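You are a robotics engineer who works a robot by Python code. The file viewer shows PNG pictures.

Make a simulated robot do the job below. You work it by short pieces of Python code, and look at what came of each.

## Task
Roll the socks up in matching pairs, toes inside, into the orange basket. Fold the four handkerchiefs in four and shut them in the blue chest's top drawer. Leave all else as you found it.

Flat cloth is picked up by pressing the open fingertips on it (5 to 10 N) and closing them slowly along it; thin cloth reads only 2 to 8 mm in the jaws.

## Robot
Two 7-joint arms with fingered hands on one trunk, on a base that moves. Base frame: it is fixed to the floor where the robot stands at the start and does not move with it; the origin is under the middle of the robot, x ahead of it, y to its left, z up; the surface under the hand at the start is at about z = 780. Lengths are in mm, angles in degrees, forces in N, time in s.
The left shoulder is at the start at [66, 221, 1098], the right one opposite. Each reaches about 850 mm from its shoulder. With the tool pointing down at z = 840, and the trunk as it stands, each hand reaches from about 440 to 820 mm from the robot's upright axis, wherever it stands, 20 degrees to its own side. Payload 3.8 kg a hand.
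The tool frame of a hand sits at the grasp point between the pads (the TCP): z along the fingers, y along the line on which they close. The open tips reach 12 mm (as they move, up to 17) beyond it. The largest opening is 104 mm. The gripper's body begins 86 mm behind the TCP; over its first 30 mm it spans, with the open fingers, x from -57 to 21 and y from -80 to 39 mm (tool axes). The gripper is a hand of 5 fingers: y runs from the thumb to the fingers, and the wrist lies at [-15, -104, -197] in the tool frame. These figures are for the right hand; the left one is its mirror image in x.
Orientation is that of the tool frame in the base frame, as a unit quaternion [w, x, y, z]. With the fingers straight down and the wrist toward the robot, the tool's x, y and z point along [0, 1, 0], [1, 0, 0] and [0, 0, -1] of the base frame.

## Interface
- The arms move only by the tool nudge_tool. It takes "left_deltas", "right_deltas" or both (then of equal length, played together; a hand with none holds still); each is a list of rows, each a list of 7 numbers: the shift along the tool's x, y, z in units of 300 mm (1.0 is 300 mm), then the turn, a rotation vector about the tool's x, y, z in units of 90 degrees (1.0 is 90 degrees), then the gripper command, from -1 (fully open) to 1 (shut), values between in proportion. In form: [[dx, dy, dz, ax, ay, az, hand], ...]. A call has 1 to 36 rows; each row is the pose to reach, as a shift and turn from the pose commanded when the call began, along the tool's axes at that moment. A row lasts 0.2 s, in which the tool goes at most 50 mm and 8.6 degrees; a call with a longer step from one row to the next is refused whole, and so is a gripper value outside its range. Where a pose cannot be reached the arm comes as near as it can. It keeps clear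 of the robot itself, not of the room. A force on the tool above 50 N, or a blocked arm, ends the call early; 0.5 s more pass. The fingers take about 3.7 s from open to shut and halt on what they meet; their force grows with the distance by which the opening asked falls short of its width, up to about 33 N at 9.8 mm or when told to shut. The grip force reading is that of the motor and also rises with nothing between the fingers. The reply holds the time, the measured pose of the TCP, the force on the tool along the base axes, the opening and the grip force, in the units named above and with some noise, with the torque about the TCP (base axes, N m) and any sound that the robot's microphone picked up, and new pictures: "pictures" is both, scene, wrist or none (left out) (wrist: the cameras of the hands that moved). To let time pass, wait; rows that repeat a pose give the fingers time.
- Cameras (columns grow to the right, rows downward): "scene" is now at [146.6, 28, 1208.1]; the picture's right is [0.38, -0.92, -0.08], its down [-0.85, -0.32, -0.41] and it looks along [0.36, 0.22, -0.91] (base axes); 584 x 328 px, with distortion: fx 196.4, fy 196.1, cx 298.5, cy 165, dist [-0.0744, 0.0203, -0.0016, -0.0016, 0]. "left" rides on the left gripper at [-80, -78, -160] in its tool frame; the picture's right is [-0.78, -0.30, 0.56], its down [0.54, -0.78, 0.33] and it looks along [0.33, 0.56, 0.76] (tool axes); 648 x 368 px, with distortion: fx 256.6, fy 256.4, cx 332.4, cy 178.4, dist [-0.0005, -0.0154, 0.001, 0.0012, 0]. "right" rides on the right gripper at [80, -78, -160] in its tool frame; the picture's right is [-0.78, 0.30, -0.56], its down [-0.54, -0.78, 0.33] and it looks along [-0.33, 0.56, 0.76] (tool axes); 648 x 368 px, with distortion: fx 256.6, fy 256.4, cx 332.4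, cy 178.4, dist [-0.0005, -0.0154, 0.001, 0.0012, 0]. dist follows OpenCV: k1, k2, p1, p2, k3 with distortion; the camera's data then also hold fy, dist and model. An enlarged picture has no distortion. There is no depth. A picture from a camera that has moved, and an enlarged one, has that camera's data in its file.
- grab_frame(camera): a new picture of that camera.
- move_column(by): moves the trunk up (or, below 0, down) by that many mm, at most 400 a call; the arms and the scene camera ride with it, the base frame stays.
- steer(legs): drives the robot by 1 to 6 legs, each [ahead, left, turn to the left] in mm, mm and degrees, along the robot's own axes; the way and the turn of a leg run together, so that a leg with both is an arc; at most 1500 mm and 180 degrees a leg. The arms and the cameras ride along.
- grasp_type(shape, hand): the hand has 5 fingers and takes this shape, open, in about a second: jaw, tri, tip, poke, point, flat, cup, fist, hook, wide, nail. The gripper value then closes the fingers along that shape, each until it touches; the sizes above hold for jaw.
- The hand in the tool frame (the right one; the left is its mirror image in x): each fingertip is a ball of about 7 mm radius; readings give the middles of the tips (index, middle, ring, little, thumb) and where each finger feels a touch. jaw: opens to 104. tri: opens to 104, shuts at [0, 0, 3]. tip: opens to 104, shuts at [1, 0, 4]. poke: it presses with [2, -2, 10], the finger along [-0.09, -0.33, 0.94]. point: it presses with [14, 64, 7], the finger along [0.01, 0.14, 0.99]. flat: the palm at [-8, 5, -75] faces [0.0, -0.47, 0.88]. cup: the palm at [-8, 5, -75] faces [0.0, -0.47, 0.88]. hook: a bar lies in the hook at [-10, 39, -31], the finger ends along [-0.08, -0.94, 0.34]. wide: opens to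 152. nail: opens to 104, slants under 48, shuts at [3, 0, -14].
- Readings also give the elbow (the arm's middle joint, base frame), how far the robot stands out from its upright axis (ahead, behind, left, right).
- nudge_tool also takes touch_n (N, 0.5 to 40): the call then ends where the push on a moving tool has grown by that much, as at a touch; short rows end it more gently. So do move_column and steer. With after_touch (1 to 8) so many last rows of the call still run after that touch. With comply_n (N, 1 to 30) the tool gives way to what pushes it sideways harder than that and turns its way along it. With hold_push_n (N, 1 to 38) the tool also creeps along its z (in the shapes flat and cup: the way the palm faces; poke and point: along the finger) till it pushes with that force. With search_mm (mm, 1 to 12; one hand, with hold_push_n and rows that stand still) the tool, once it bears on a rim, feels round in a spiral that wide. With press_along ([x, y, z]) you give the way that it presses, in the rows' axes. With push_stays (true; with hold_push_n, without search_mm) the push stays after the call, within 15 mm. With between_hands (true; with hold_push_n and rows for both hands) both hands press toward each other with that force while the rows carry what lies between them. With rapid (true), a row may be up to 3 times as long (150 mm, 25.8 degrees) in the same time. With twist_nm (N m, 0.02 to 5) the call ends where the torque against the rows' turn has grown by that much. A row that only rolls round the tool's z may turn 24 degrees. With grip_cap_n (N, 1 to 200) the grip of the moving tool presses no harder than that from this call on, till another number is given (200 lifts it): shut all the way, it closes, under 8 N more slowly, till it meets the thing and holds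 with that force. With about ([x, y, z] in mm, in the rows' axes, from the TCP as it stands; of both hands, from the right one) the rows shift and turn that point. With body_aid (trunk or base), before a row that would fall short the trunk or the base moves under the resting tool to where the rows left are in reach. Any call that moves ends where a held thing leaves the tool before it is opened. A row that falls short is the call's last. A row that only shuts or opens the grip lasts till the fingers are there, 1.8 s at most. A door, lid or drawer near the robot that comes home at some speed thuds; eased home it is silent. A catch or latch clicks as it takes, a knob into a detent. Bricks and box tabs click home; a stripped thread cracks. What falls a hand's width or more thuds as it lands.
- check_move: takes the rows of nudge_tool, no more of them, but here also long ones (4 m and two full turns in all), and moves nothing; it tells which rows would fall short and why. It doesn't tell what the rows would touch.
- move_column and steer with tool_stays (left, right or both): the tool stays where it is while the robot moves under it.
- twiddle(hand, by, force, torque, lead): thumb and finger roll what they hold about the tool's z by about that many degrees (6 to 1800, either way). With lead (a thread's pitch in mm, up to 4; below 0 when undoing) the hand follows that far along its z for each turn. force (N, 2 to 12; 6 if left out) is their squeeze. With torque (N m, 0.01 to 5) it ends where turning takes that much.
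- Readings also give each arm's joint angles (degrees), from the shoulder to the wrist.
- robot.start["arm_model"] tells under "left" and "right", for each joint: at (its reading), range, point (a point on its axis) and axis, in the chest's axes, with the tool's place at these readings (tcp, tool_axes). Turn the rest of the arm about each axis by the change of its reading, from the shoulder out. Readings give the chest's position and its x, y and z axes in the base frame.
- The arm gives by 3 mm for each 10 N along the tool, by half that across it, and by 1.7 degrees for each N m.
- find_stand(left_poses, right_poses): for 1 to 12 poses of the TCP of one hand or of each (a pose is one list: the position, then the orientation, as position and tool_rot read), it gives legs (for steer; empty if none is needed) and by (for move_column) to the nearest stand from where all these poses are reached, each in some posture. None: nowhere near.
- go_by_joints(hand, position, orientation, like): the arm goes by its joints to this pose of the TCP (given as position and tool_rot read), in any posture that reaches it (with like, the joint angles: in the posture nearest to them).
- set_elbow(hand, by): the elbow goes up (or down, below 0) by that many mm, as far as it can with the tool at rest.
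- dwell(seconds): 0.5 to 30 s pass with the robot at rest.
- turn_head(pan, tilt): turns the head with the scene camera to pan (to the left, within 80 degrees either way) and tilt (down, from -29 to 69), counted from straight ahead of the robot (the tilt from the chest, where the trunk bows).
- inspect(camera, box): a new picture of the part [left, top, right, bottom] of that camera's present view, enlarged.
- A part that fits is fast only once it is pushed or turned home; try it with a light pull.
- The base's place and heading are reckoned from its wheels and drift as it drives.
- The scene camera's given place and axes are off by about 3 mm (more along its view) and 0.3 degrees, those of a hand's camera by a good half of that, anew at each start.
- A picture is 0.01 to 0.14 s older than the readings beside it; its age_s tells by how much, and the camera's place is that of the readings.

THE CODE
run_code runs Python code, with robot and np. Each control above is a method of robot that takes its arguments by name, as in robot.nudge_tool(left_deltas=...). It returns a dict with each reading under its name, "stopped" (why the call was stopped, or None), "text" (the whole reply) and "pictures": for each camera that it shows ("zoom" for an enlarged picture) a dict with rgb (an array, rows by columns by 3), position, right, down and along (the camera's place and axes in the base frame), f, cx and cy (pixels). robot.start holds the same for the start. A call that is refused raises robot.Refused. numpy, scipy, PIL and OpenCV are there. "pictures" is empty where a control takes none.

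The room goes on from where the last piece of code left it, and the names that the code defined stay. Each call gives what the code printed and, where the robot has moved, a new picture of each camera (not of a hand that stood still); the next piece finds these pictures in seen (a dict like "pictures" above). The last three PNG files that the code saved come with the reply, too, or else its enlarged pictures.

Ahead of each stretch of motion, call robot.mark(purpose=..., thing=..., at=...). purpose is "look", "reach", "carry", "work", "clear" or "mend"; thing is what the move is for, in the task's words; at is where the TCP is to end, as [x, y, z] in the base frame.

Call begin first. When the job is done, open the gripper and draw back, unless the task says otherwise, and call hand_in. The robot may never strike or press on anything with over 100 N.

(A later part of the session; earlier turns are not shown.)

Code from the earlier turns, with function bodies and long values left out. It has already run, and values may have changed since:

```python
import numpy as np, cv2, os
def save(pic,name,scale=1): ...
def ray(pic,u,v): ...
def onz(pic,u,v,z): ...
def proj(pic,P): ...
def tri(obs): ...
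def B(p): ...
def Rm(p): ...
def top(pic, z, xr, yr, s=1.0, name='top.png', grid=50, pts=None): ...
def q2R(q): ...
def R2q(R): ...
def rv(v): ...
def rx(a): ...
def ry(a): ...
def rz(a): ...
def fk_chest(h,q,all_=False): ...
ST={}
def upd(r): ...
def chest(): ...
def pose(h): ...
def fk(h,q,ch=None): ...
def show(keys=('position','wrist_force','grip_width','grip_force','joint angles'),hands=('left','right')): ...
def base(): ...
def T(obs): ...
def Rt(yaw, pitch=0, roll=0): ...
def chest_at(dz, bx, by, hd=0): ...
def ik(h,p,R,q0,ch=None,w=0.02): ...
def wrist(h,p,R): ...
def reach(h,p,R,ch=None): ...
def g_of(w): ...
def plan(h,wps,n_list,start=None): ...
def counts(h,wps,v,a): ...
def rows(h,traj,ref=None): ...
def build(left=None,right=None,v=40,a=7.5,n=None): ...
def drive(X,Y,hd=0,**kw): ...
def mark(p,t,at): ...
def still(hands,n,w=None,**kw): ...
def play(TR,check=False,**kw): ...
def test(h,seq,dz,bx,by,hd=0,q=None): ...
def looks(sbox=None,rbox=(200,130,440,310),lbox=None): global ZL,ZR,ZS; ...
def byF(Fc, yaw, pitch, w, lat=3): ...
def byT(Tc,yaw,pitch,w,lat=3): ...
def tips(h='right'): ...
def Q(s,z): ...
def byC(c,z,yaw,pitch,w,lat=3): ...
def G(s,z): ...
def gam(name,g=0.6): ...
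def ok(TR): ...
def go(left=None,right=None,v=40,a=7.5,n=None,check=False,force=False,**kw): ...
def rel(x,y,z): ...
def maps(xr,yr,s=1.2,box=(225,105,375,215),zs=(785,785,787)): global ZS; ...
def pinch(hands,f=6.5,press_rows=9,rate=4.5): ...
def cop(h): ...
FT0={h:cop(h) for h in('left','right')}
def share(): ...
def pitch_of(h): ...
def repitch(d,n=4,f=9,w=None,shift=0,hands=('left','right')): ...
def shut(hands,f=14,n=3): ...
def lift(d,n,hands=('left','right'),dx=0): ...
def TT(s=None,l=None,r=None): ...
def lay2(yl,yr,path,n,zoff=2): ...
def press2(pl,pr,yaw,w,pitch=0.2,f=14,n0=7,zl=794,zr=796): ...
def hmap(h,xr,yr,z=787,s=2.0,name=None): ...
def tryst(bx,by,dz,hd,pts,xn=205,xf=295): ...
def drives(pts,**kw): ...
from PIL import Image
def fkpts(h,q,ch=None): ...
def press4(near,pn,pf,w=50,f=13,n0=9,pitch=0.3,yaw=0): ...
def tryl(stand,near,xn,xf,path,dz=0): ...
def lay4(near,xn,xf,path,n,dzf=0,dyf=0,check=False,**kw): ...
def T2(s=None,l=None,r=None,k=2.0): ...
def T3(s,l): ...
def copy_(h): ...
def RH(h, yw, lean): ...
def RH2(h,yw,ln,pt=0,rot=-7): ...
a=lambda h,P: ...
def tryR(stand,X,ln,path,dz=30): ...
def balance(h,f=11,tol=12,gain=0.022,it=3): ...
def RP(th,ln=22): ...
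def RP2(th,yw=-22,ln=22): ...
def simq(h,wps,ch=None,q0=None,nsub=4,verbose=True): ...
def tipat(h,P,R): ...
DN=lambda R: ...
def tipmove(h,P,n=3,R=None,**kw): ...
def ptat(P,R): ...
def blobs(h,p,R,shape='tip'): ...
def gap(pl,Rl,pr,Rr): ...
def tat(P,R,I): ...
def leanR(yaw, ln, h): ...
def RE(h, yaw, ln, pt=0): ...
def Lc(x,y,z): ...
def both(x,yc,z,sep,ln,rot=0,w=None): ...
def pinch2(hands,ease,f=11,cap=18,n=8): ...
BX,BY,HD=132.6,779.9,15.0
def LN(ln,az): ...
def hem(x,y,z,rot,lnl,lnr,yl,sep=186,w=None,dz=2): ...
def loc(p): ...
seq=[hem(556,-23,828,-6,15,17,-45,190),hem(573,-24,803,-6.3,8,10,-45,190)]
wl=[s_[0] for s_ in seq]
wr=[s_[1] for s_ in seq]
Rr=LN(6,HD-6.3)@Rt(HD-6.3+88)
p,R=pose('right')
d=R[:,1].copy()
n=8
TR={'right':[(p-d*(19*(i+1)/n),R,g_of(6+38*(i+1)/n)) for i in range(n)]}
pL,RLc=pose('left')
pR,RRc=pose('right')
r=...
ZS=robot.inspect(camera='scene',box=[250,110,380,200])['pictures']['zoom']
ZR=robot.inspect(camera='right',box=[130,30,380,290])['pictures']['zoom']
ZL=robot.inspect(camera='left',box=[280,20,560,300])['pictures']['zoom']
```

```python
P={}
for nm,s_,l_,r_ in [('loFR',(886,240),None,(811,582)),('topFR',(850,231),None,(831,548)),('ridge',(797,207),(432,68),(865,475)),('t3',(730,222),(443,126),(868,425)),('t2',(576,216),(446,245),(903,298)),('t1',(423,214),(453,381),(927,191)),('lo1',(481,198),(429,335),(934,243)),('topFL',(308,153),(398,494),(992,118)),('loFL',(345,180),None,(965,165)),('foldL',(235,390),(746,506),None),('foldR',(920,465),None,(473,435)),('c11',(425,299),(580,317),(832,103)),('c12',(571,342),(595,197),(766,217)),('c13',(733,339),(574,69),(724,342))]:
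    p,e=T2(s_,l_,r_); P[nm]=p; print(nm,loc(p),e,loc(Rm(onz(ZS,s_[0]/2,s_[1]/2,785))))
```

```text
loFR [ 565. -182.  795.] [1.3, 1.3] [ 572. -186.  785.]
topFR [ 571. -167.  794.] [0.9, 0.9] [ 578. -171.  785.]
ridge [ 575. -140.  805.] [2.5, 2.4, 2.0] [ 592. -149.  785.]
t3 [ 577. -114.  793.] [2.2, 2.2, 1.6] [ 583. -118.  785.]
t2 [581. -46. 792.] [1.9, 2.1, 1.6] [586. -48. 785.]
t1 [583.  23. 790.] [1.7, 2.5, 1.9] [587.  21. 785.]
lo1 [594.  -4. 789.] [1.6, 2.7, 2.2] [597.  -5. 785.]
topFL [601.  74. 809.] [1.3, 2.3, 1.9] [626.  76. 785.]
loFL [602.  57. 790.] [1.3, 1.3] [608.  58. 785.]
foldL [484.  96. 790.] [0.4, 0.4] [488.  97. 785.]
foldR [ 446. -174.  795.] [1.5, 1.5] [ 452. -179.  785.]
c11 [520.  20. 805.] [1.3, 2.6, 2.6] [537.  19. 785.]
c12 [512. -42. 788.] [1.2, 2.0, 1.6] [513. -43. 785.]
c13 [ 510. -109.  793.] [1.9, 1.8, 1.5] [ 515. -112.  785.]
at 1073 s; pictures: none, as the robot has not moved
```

```python
RLs=LN(4,HD)@Rt(HD-75,9); RRs=LN(4,HD)@Rt(HD+82,7)
mark('work','yellow handkerchief: smooth the first fold',tipat('right',Lc(552,-196,793),RRs))
wl=[(tipat('left',Lc(597,26,835),RLs),RLs,104),(tipat('left',Lc(597,26,806),RLs),RLs,104)]
wr=[(tipat('right',Lc(558,-158,835),RRs),RRs,104),(tipat('right',Lc(558,-158,812),RRs),RRs,104)]
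print(gap(wl[1][0],wl[1][1],wr[1][0],wr[1][1]))
r=go(left=wl,right=wr,n=[5,3])
print(loc(tips('left')[0]),loc(tips('right')[0]))
ZR=robot.inspect(camera='right',box=[260,90,420,230])['pictures']['zoom']
ZL=robot.inspect(camera='left',box=[250,90,410,230])['pictures']['zoom']
for h,Z,zt,nm in (('left',ZL,784,'l.png'),('right',ZR,787,'r.png')):
    t=tips(h)[[0]].copy(); t[:,2]=zt; uv=proj(Z,B(t))[0]*2
    im=cv2.resize(Z['rgb'],None,fx=2,fy=2,interpolation=cv2.INTER_CUBIC); cv2.circle(im,(int(uv[0]),int(uv[1])),5,(255,0,0),-1); Image.fromarray(im).save(nm)
```

```text
[(np.float64(159.0), 10, 10), (np.float64(161.0), 9, 10), (np.float64(163.0), 9, 9), (np.float64(166.0), 10, 9)]
  >> ['stops so far: 1']
[597.  26. 808.] [ 557. -163.  813.]
at 1075 s; pictures: scene, right, left, l.png, r.png
```

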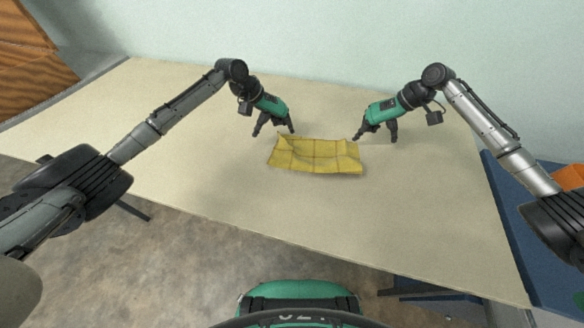

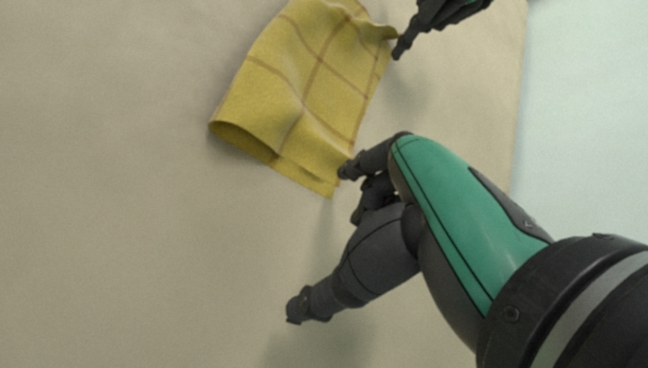

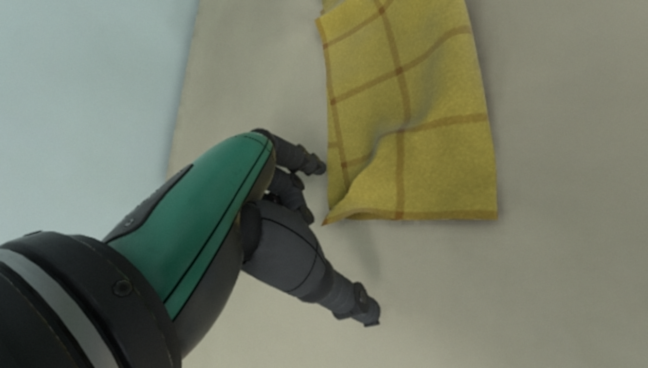

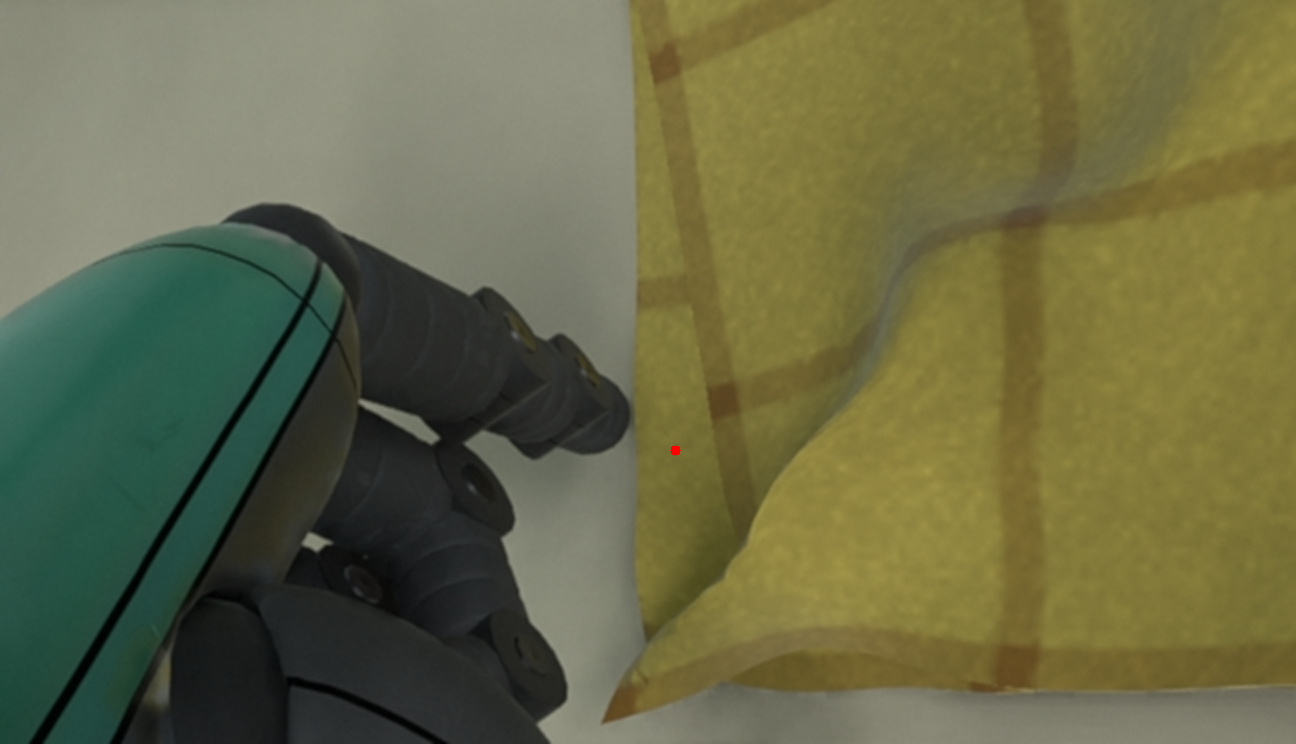

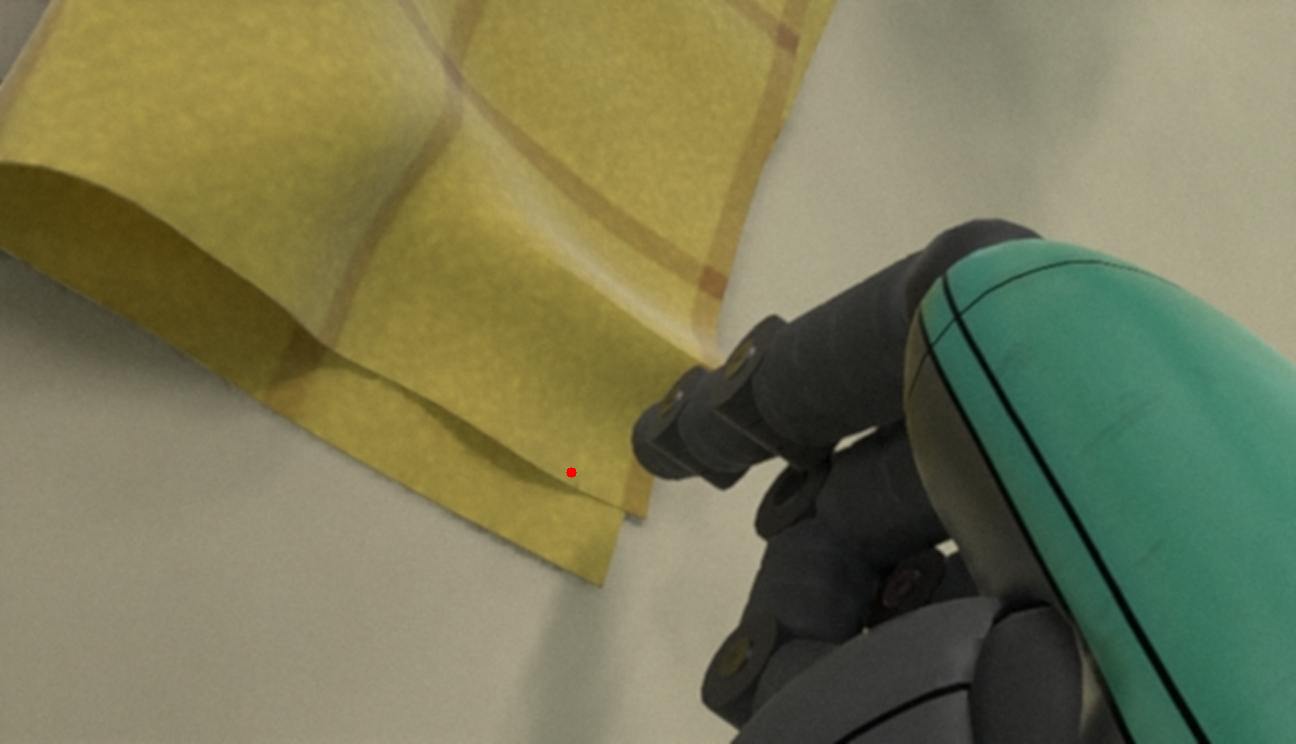

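```python
for h in ('left','right'): FT0[h]=cop(h)
dL=Lc(599,27,791)-tips('left')[0]; dR=Lc(558,-155,796)-tips('right')[0]
pL,RLc=pose('left'); pR,RRc=pose('right')
r=go(left=[(pL+dL,RLs,None)],right=[(pR+dR,RRs,None)],n=[4])
r=still(['left'],3,hold_push_n=7,press_along=DN(RLs))
print(loc(tips('left')[0]),np.round(copy_('left'),1),loc(tips('right')[0]),np.round(copy_('right'),1))
r=still(['right'],3,hold_push_n=4,press_along=DN(RRs))
print(loc(tips('right')[0]),np.round(copy_('right'),1))
pR,_=pose('right')
r=go(right=[(pR+rz(HD)@np.array([-5,-24,0]),RRs,None)],n=[5],hold_push_n=3.5,press_along=DN(RRs))
print(loc(tips('left')[0]),np.round(copy_('left'),1),loc(tips('right')[0]),np.round(copy_('right'),1))
ZS=robot.inspect(camera='scene',box=[250,110,380,200])['pictures']['zoom']; save(ZS,'s.png',2)
ZR=robot.inspect(camera='right',box=[170,0,420,240])['pictures']['zoom']; save(ZR,'r.png',2)
```

```text
>> ['stops so far: 1']
  >> ['left_touch: [[-0.5, 58.8, 7.7], -, -, -, -]', 'stops so far: 1']
[599.  27. 790.] [ 4.1 67.4] [ 558. -154.  797.] [ 0.  22.6]
  >> ['left_touch: [[-1.4, 60.2, 8.2], -, -, -, -]', 'stops so far: 1']
[ 558. -152.  793.] [ 0.1 -0.4]
  >> ['left_touch: [[-0.8, 59.2, 9.0], -, -, -, -]', 'stops so far: 1']
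[599.  26. 790.] [ 3.4 71.5] [ 553. -176.  791.] [ 0.5 39.8]
at 1083 s; pictures: scene, right, left, s.png, r.png
```

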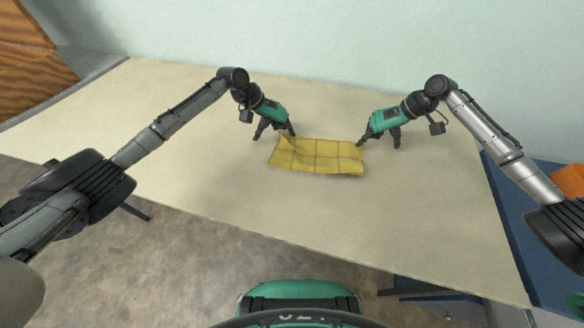

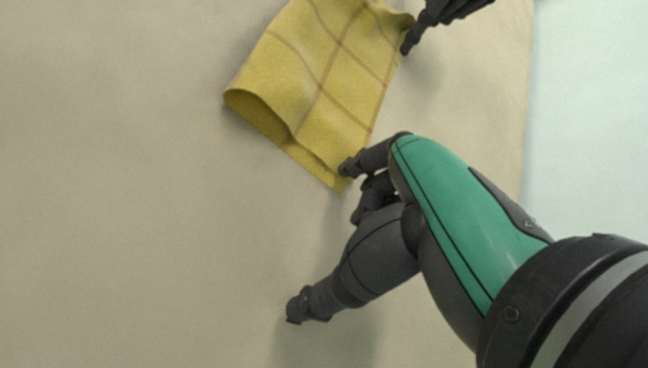

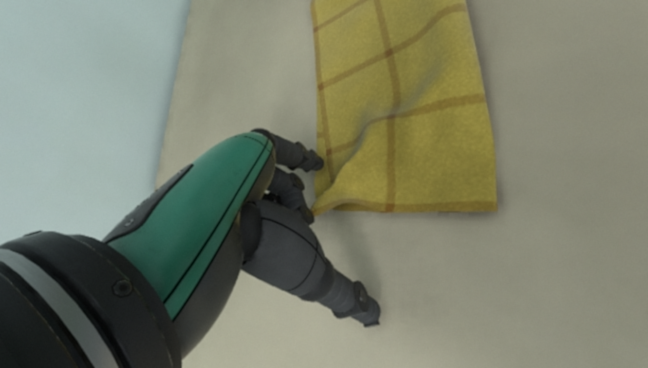

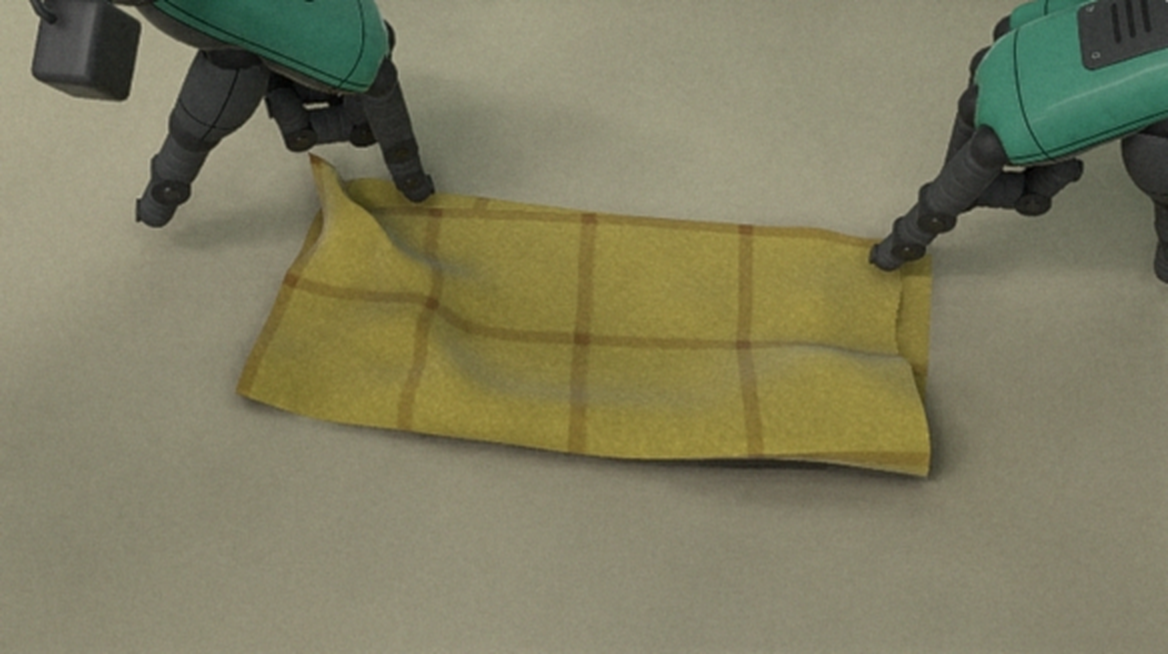

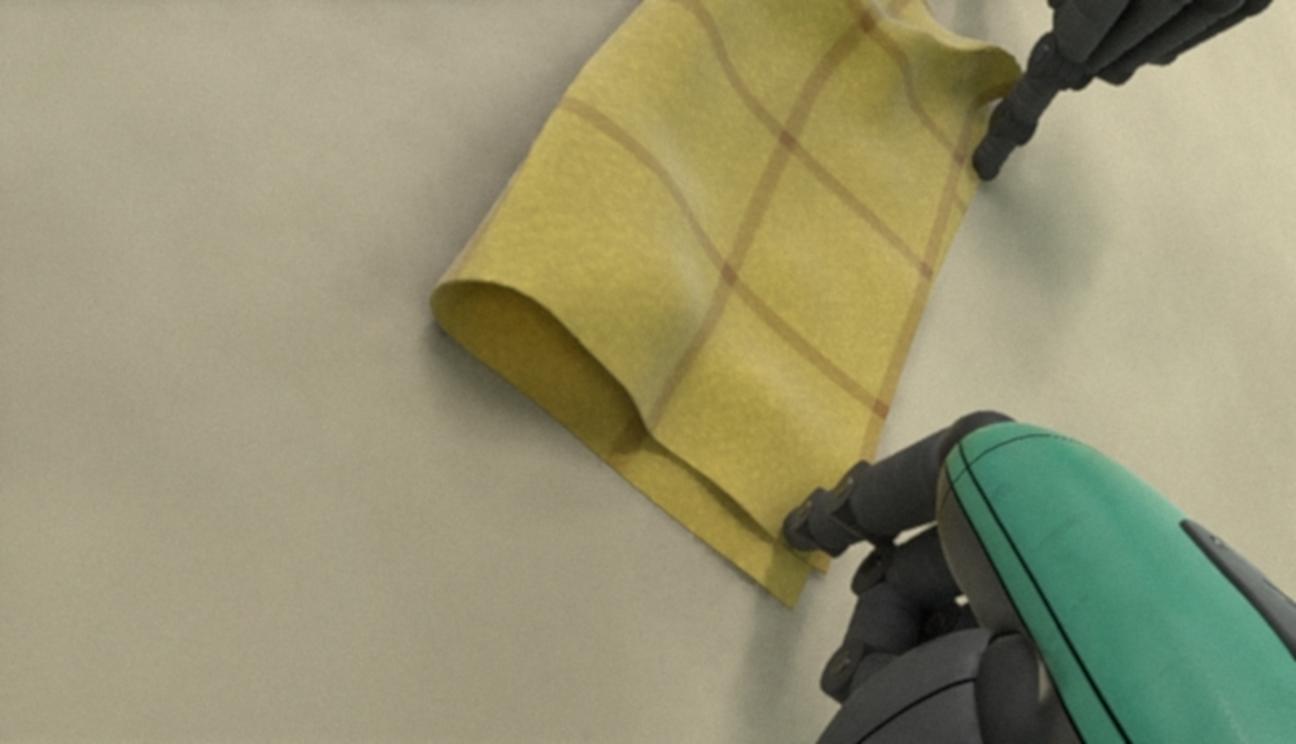

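```python
pR,_=pose('right')
r=go(right=[(pR+rz(HD)@np.array([0,-13,0]),RRs,None)],n=[4])
print(loc(tips('left')[0]),np.round(copy_('left'),1),loc(tips('right')[0]),np.round(copy_('right'),1))
ZS=robot.inspect(camera='scene',box=[250,110,380,200])['pictures']['zoom']; save(ZS,'s.png',2)
ZR=robot.inspect(camera='right',box=[170,0,420,240])['pictures']['zoom']; save(ZR,'r.png',2)
ZL=robot.inspect(camera='left',box=[280,80,520,250])['pictures']['zoom']; save(ZL,'l.png',2)
```

```text
>> ['left_touch: [[-0.8, 60.1, 7.6], -, -, -, -]', 'stops so far: 1']
[599.  25. 790.] [ 3.1 61.8] [ 553. -188.  792.] [ 0.3 93.1]
at 1088 s; pictures: scene, right, s.png, r.png, l.png
```

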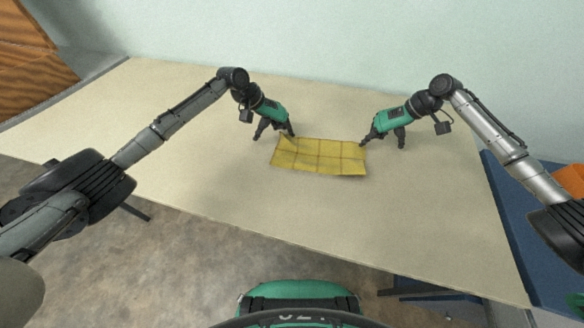

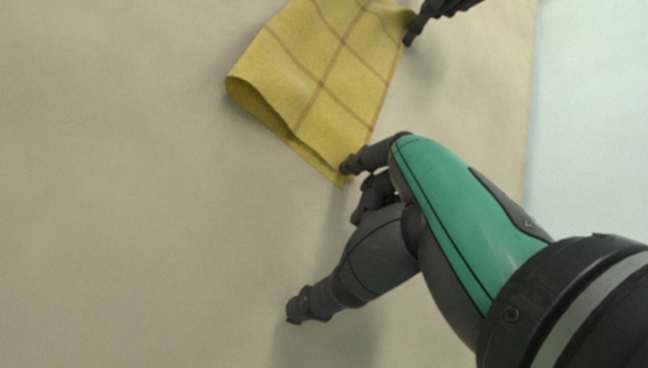

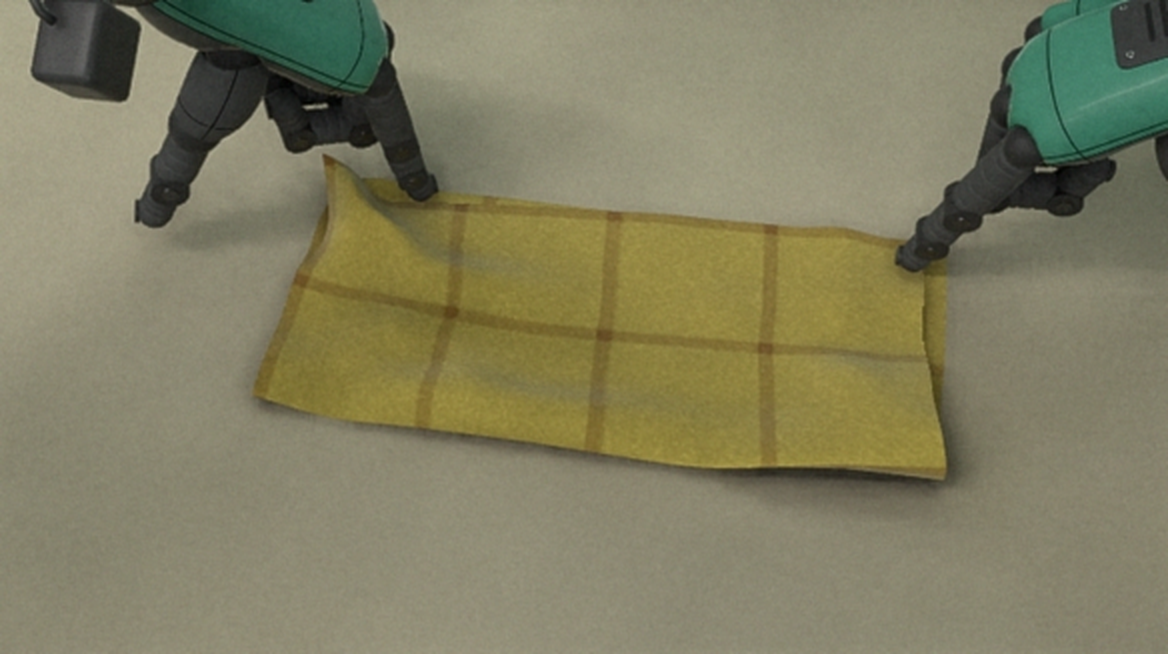

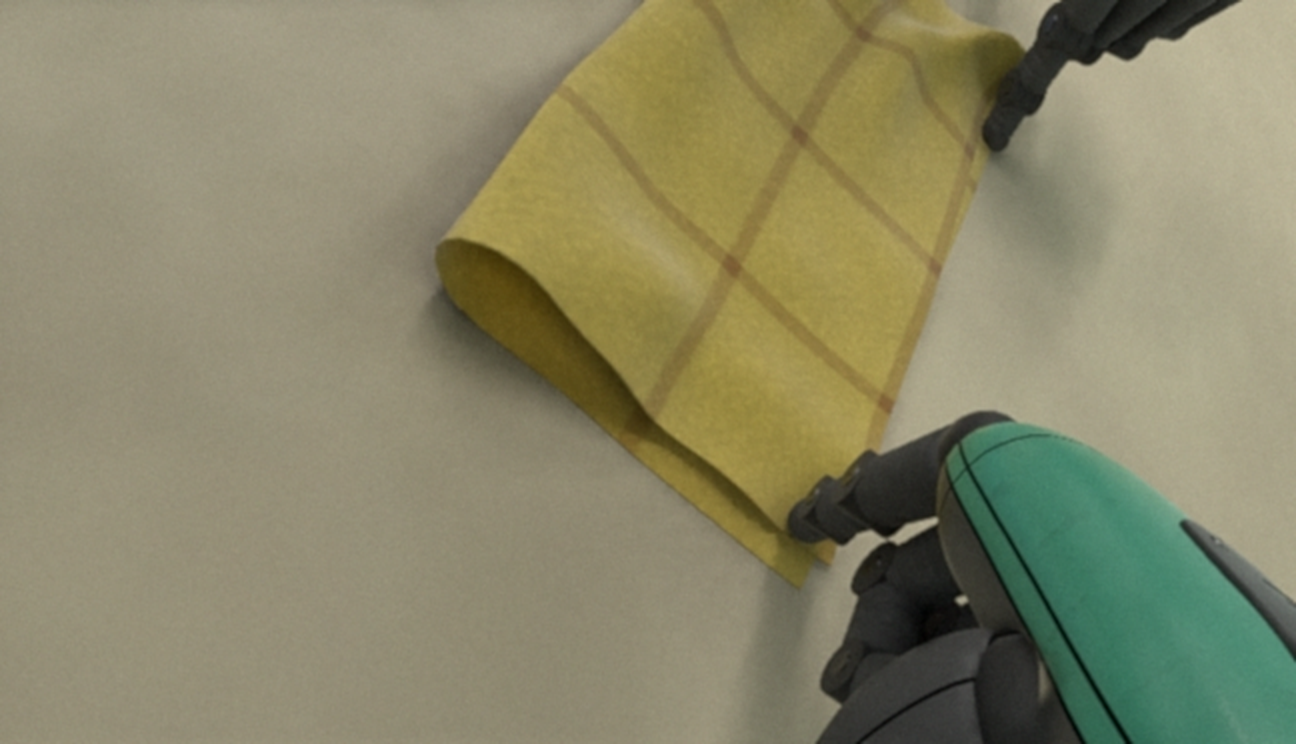

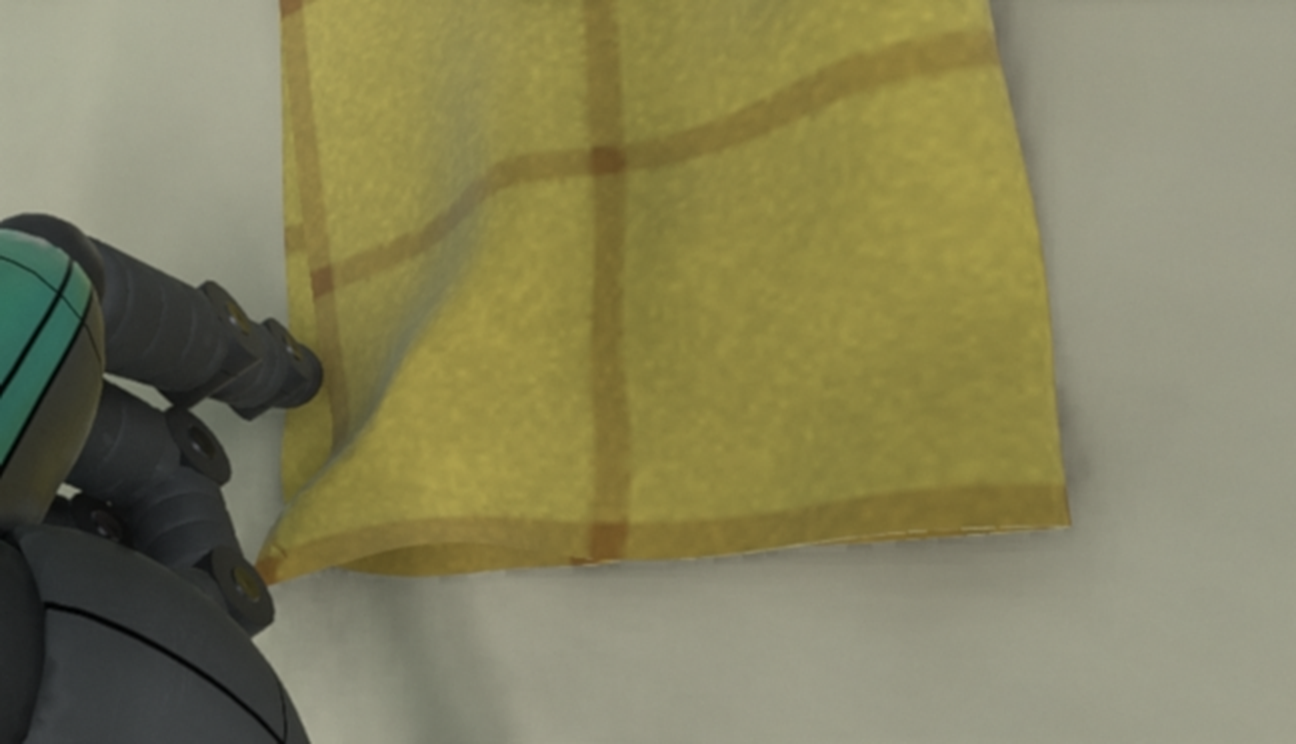

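```python
for nm,(u,v) in dict(h2=(607,212),c2=(597,335),f2=(586,451),FR=(948,258),FL=(365,179),fL=(252,398),fR=(946,479),lo1=(489,200),t1=(460,205)).items():
    print(nm,loc(Rm(onz(ZS,u/2,v/2,787 if nm[0]!='f' else 800))))
AZ=HD-8
cen=Lc(530,-58,0); ey=rz(AZ)@np.array([0,1,0.]); ex=rz(AZ)@np.array([1,0,0.])
RLs=RH2('left',90,3,2.5,AZ); RRs=RH2('right',90,3,2.5,AZ)
Z=lambda z:np.array([0,0,z])
tl=cen+54*ey; tr=cen-55*ey
pL,RLc=pose('left'); pR,RRc=pose('right')
wl=[(pL+Z(28),RLc,None),(tipat('left',tl+Z(826),RLs),RLs,None),(tipat('left',tl+Z(808),RLs),RLs,None)]
wr=[(pR+Z(28),RRc,None),(tipat('right',tr+Z(826),RRs),RRs,None),(tipat('right',tr+Z(810),RRs),RRs,None)]
mark('work','yellow handkerchief: raise a ridge for the second fold',tipat('left',cen+17*ey+Z(792),RLs))
r=go(left=wl,right=wr,n=[2,4,2])
ZS=robot.inspect(camera='scene',box=[250,110,380,200])['pictures']['zoom']; save(ZS,'s.png',2)
ZR=robot.inspect(camera='right',box=[190,20,440,280])['pictures']['zoom']
ZL=robot.inspect(camera='left',box=[230,20,480,280])['pictures']['zoom']
def dots(lst):
    for h,Zp,zt,nm in lst:
        t=tips(h)[[0,4]].copy(); t[:,2]=zt; uv=proj(Zp,B(t))*2
        im=cv2.resize(Zp['rgb'],None,fx=2,fy=2,interpolation=cv2.INTER_CUBIC)
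        for q in uv: cv2.circle(im,(int(q[0]),int(q[1])),5,(255,0,0),-1)
        Image.fromarray(im).save(nm)
dots((('left',ZL,786,'l.png'),('right',ZR,788,'r.png')))
```

```text
h2 [587. -62. 787.]
c2 [516. -54. 787.]
f2 [448. -45. 800.]
FR [ 560. -211.  787.]
FL [607.  49. 787.]
fL [473.  87. 800.]
fR [ 436. -183.  800.]
lo1 [594.  -9. 787.]
t1 [591.   5. 787.]
  >> ['stops so far: 1']
at 1091 s; pictures: scene, right, left, s.png, l.png, r.png
```

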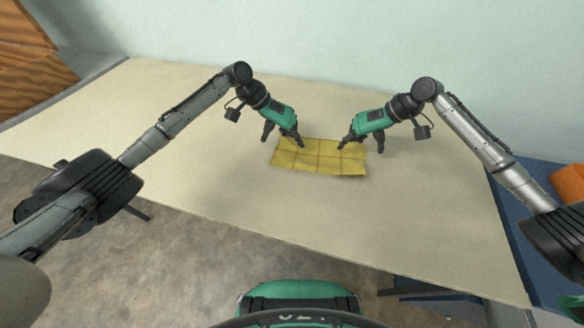

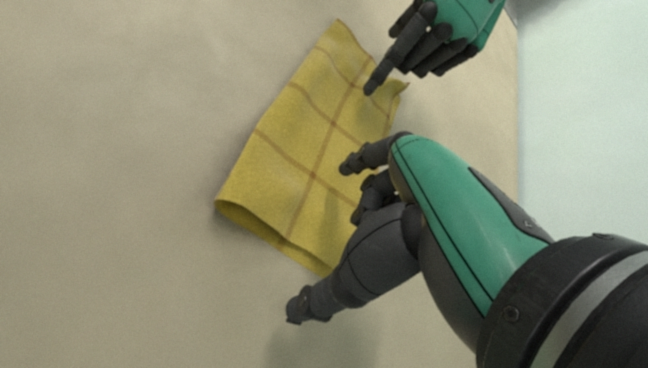

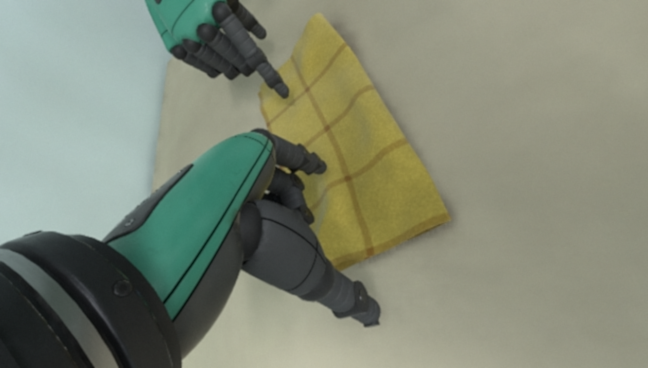

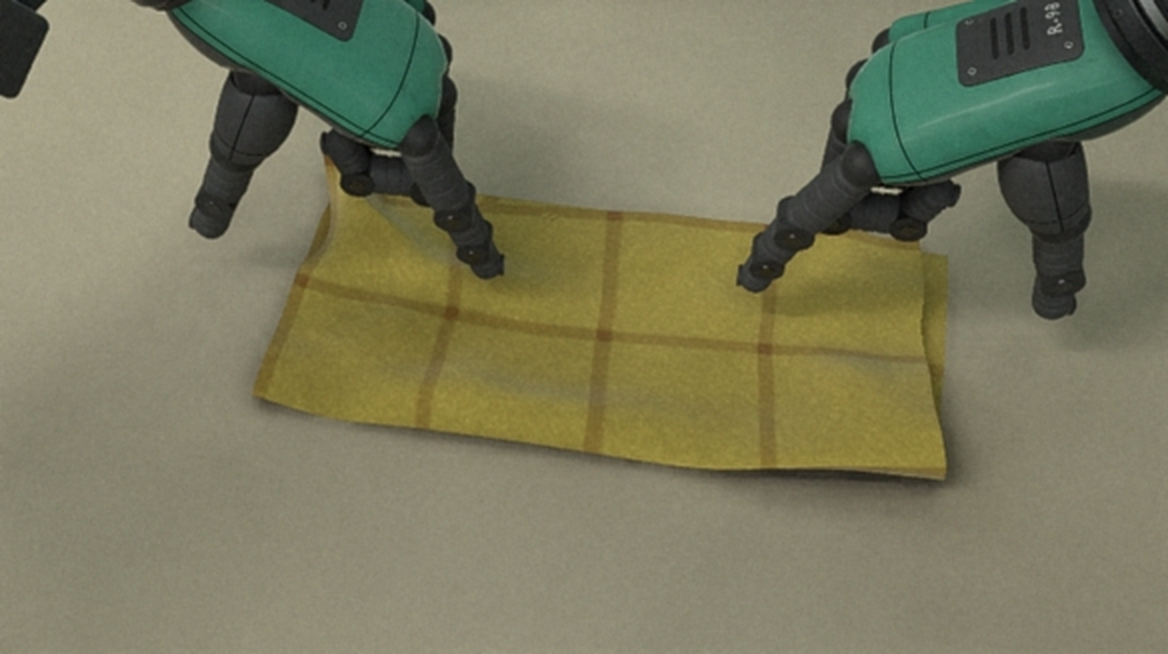

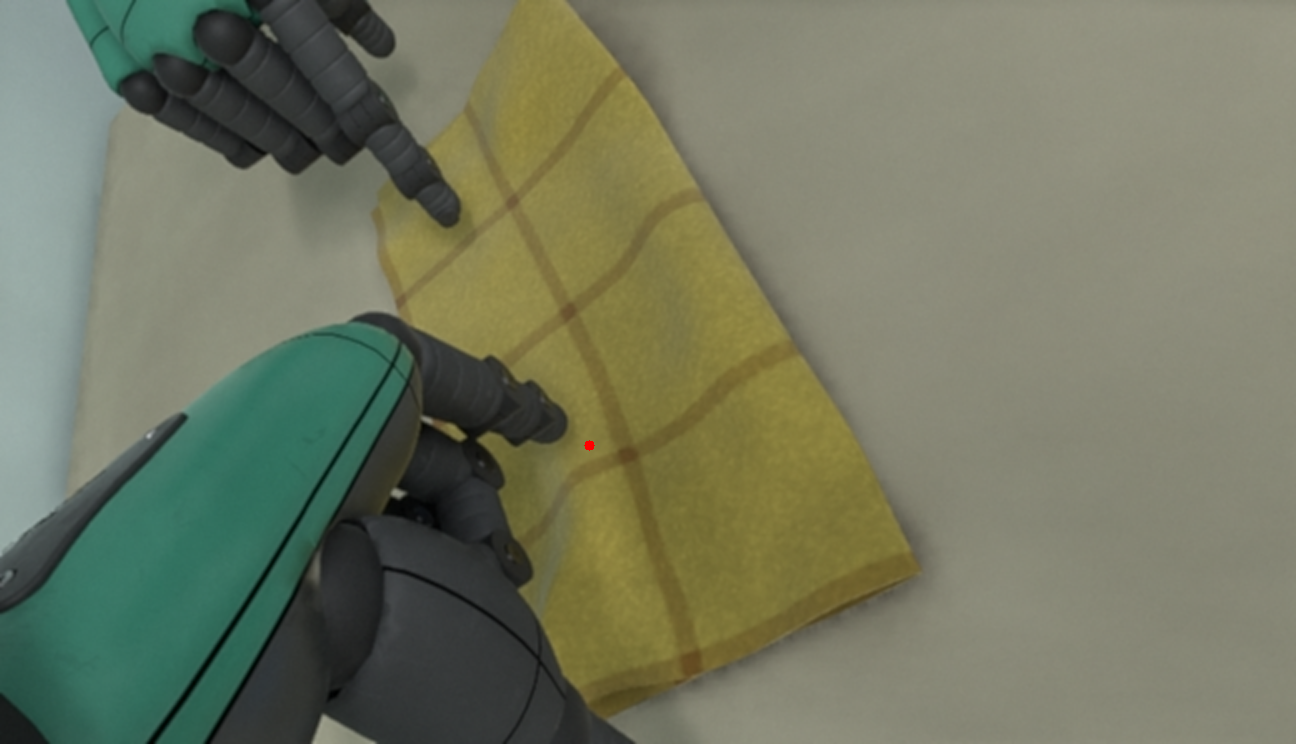

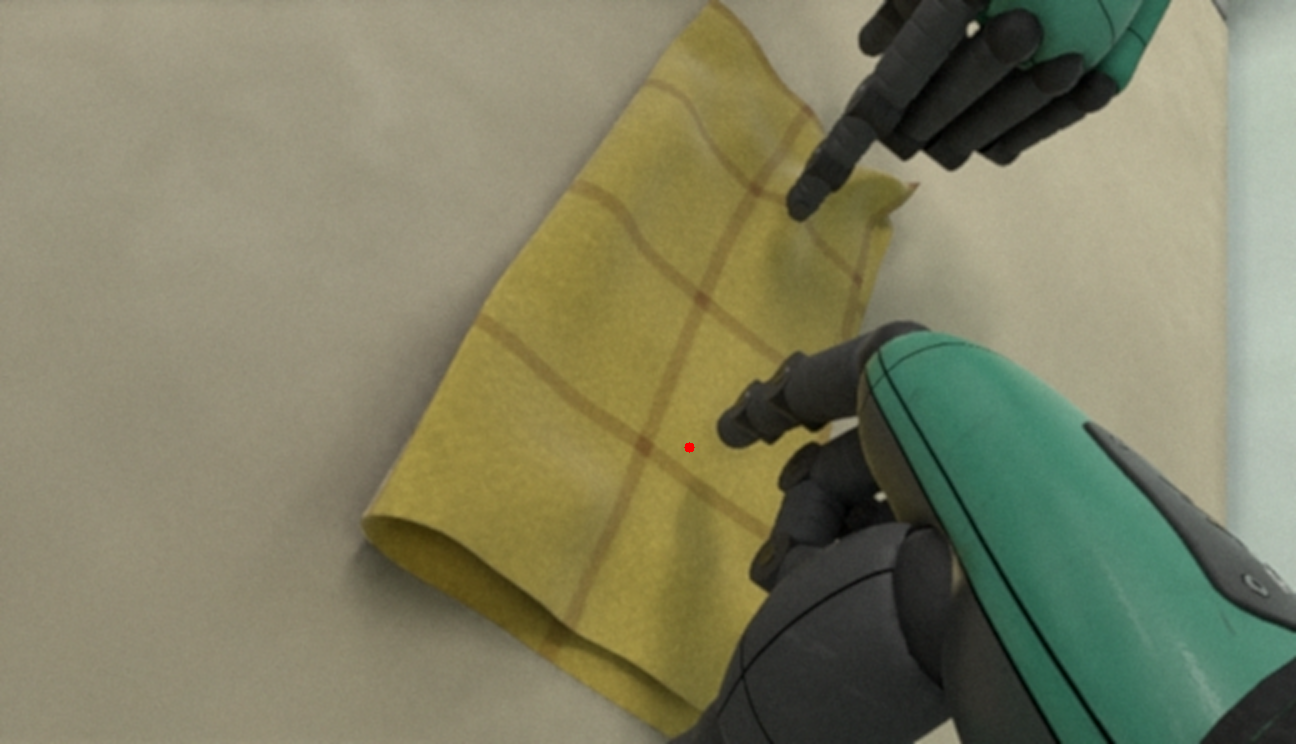

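```python
for h in ('left','right'): FT0[h]=cop(h)
r=go(left=[(tipat('left',tl+Z(791),RLs),RLs,None)],right=[(tipat('right',tr+Z(793),RRs),RRs,None)],n=[3])
r=still(['left','right'],4,hold_push_n=7)
for h in ('left','right'): print(h,loc(tips(h)[0]),tips(h)[4][2].round(1),np.round(copy_(h),1))
pL,_=pose('left'); pR,_=pose('right')
r=go(left=[(pL-ey*20,RLs,None)],right=[(pR+ey*20,RRs,None)],n=[5],hold_push_n=7)
for h in ('left','right'): print(h,loc(tips(h)[0]),tips(h)[4][2].round(1),np.round(copy_(h),1))
ZS=robot.inspect(camera='scene',box=[250,110,380,200])['pictures']['zoom']; save(ZS,'s.png',2)
ZR=robot.inspect(camera='right',box=[190,20,440,280])['pictures']['zoom']; save(ZR,'r.png',2)
ZL=robot.inspect(camera='left',box=[230,20,480,280])['pictures']['zoom']; save(ZL,'l.png',2)
```

```text
>> ['stops so far: 1']
  >> ['stops so far: 1']
left [538.  -6. 790.] 794.6 [ 4.4 53.8]
right [ 524. -112.  791.] 795.2 [ 3.  27.3]
  >> ['right_touch: [[2.2, 52.5, 11.1], -, -, -, -]', 'stops so far: 1']
left [534. -25. 791.] 794.8 [ 6.  55.1]
right [ 525. -104.  790.] 797.3 [ 9.4 51. ]
at 1098 s; pictures: scene, right, left, s.png, r.png, l.png
```

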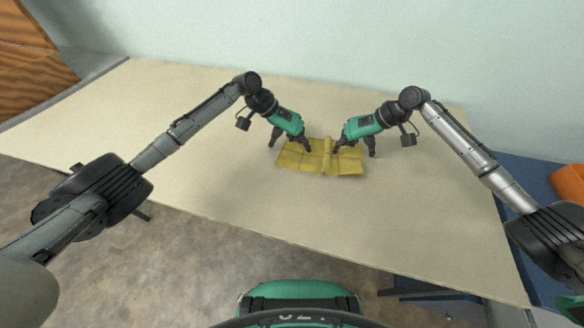

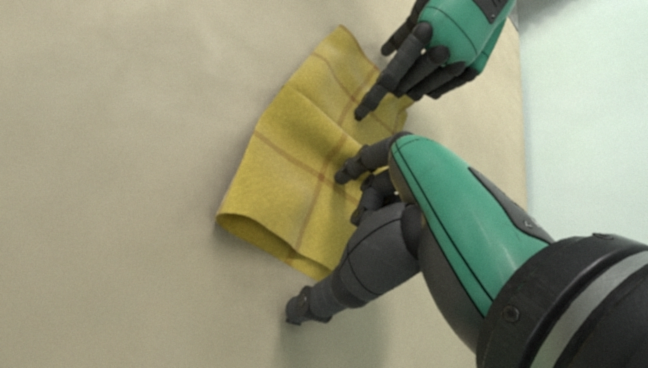

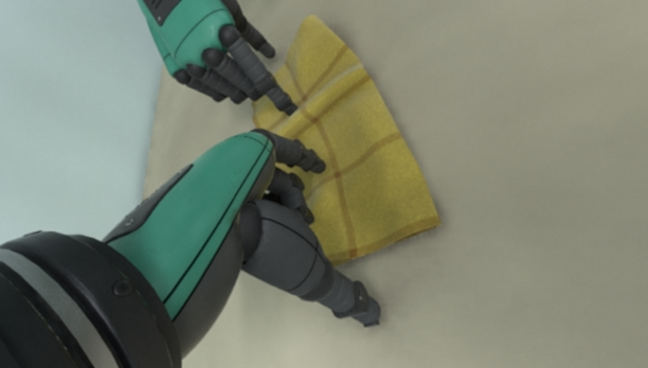

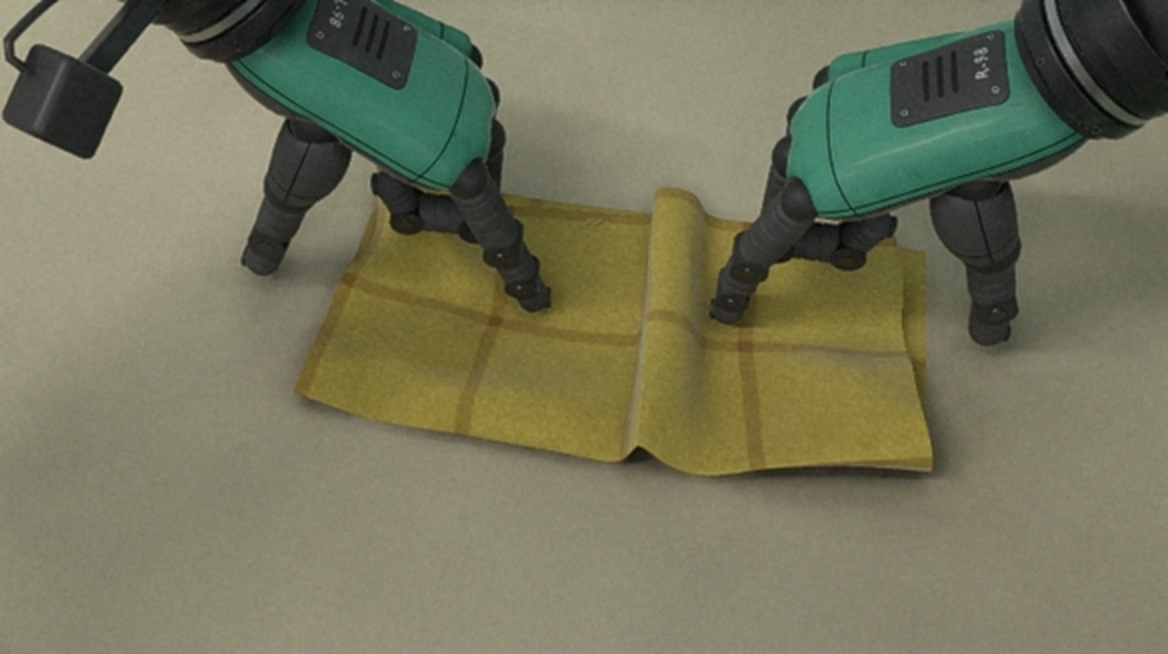

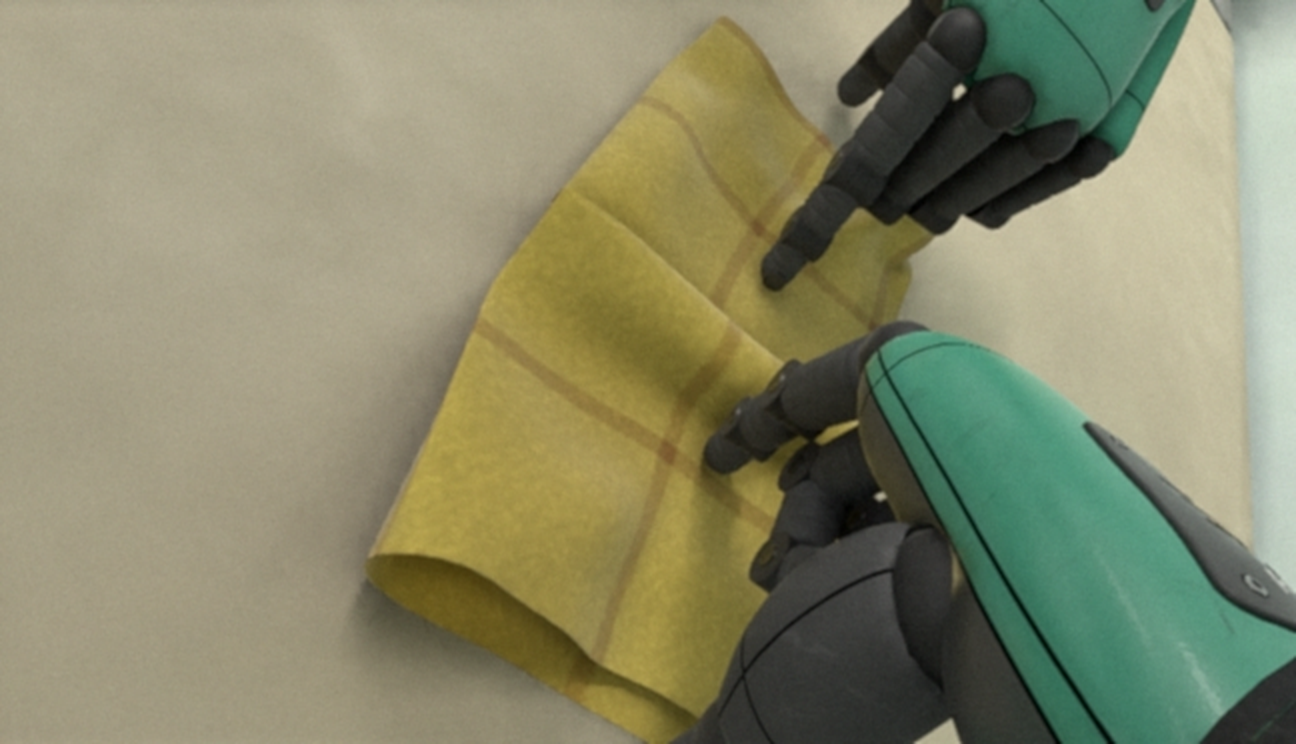

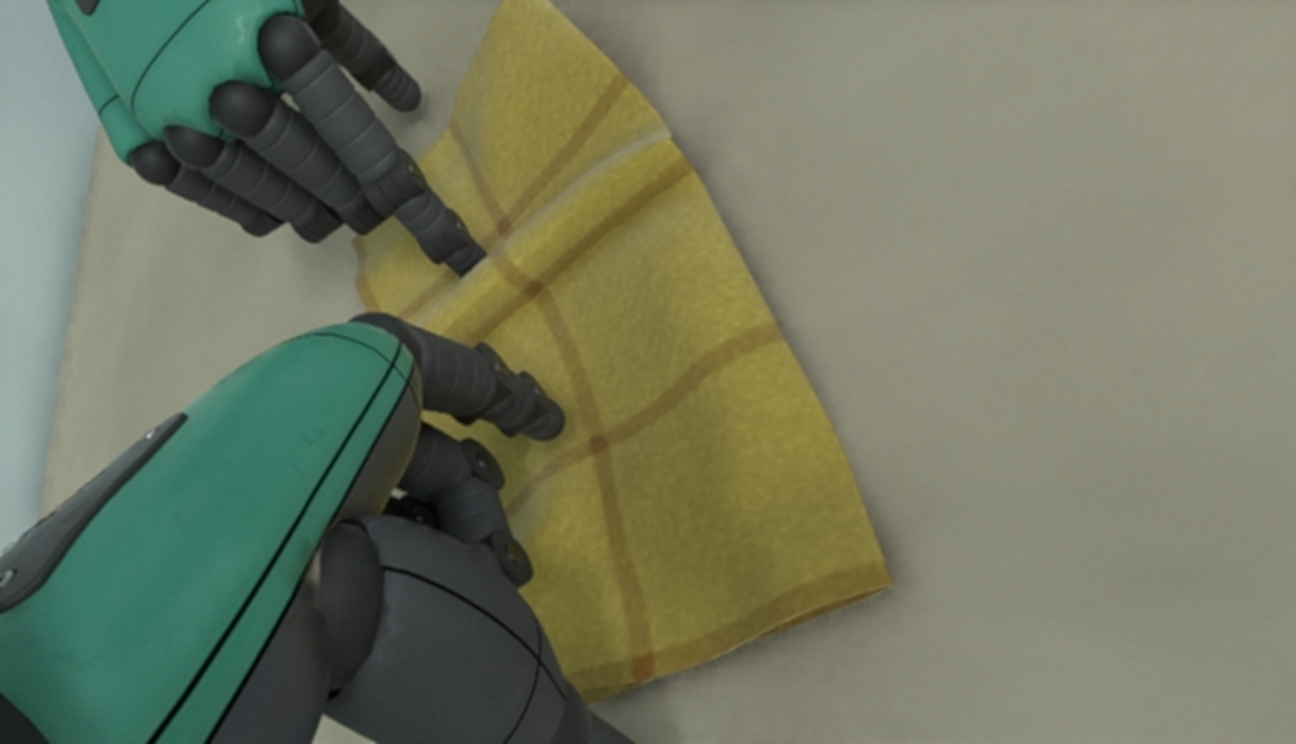

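```python
pL,_=pose('left'); pR,_=pose('right')
r=go(left=[(pL-ey*25,RLs,None)],right=[(pR+ey*16,RRs,None)],n=[5],hold_push_n=7)
for h in ('left','right'): print(h,loc(tips(h)[0]),tips(h)[4][2].round(1),np.round(copy_(h),1))
print(gap(*pose('left'),*pose('right')))
ZS=robot.inspect(camera='scene',box=[265,115,375,195])['pictures']['zoom']; save(ZS,'s.png',2)
ZR=robot.inspect(camera='right',box=[190,20,440,280])['pictures']['zoom']; save(ZR,'r.png',2)
ZL=robot.inspect(camera='left',box=[230,20,480,280])['pictures']['zoom']; save(ZL,'l.png',2)
```

```text
>> ['right_touch: [[2.7, 50.3, 11.7], -, -, -, -]', 'stops so far: 1']
left [531. -40. 791.] 797.6 [ 7.6 51.8]
right [527. -90. 790.] 800.3 [10.4 43.9]
[(np.float64(4.0), 10, 10), (np.float64(15.0), 9, 9), (np.float64(22.0), 9, 10), (np.float64(22.0), 10, 9)]
at 1103 s; pictures: scene, right, left, s.png, r.png, l.png
```

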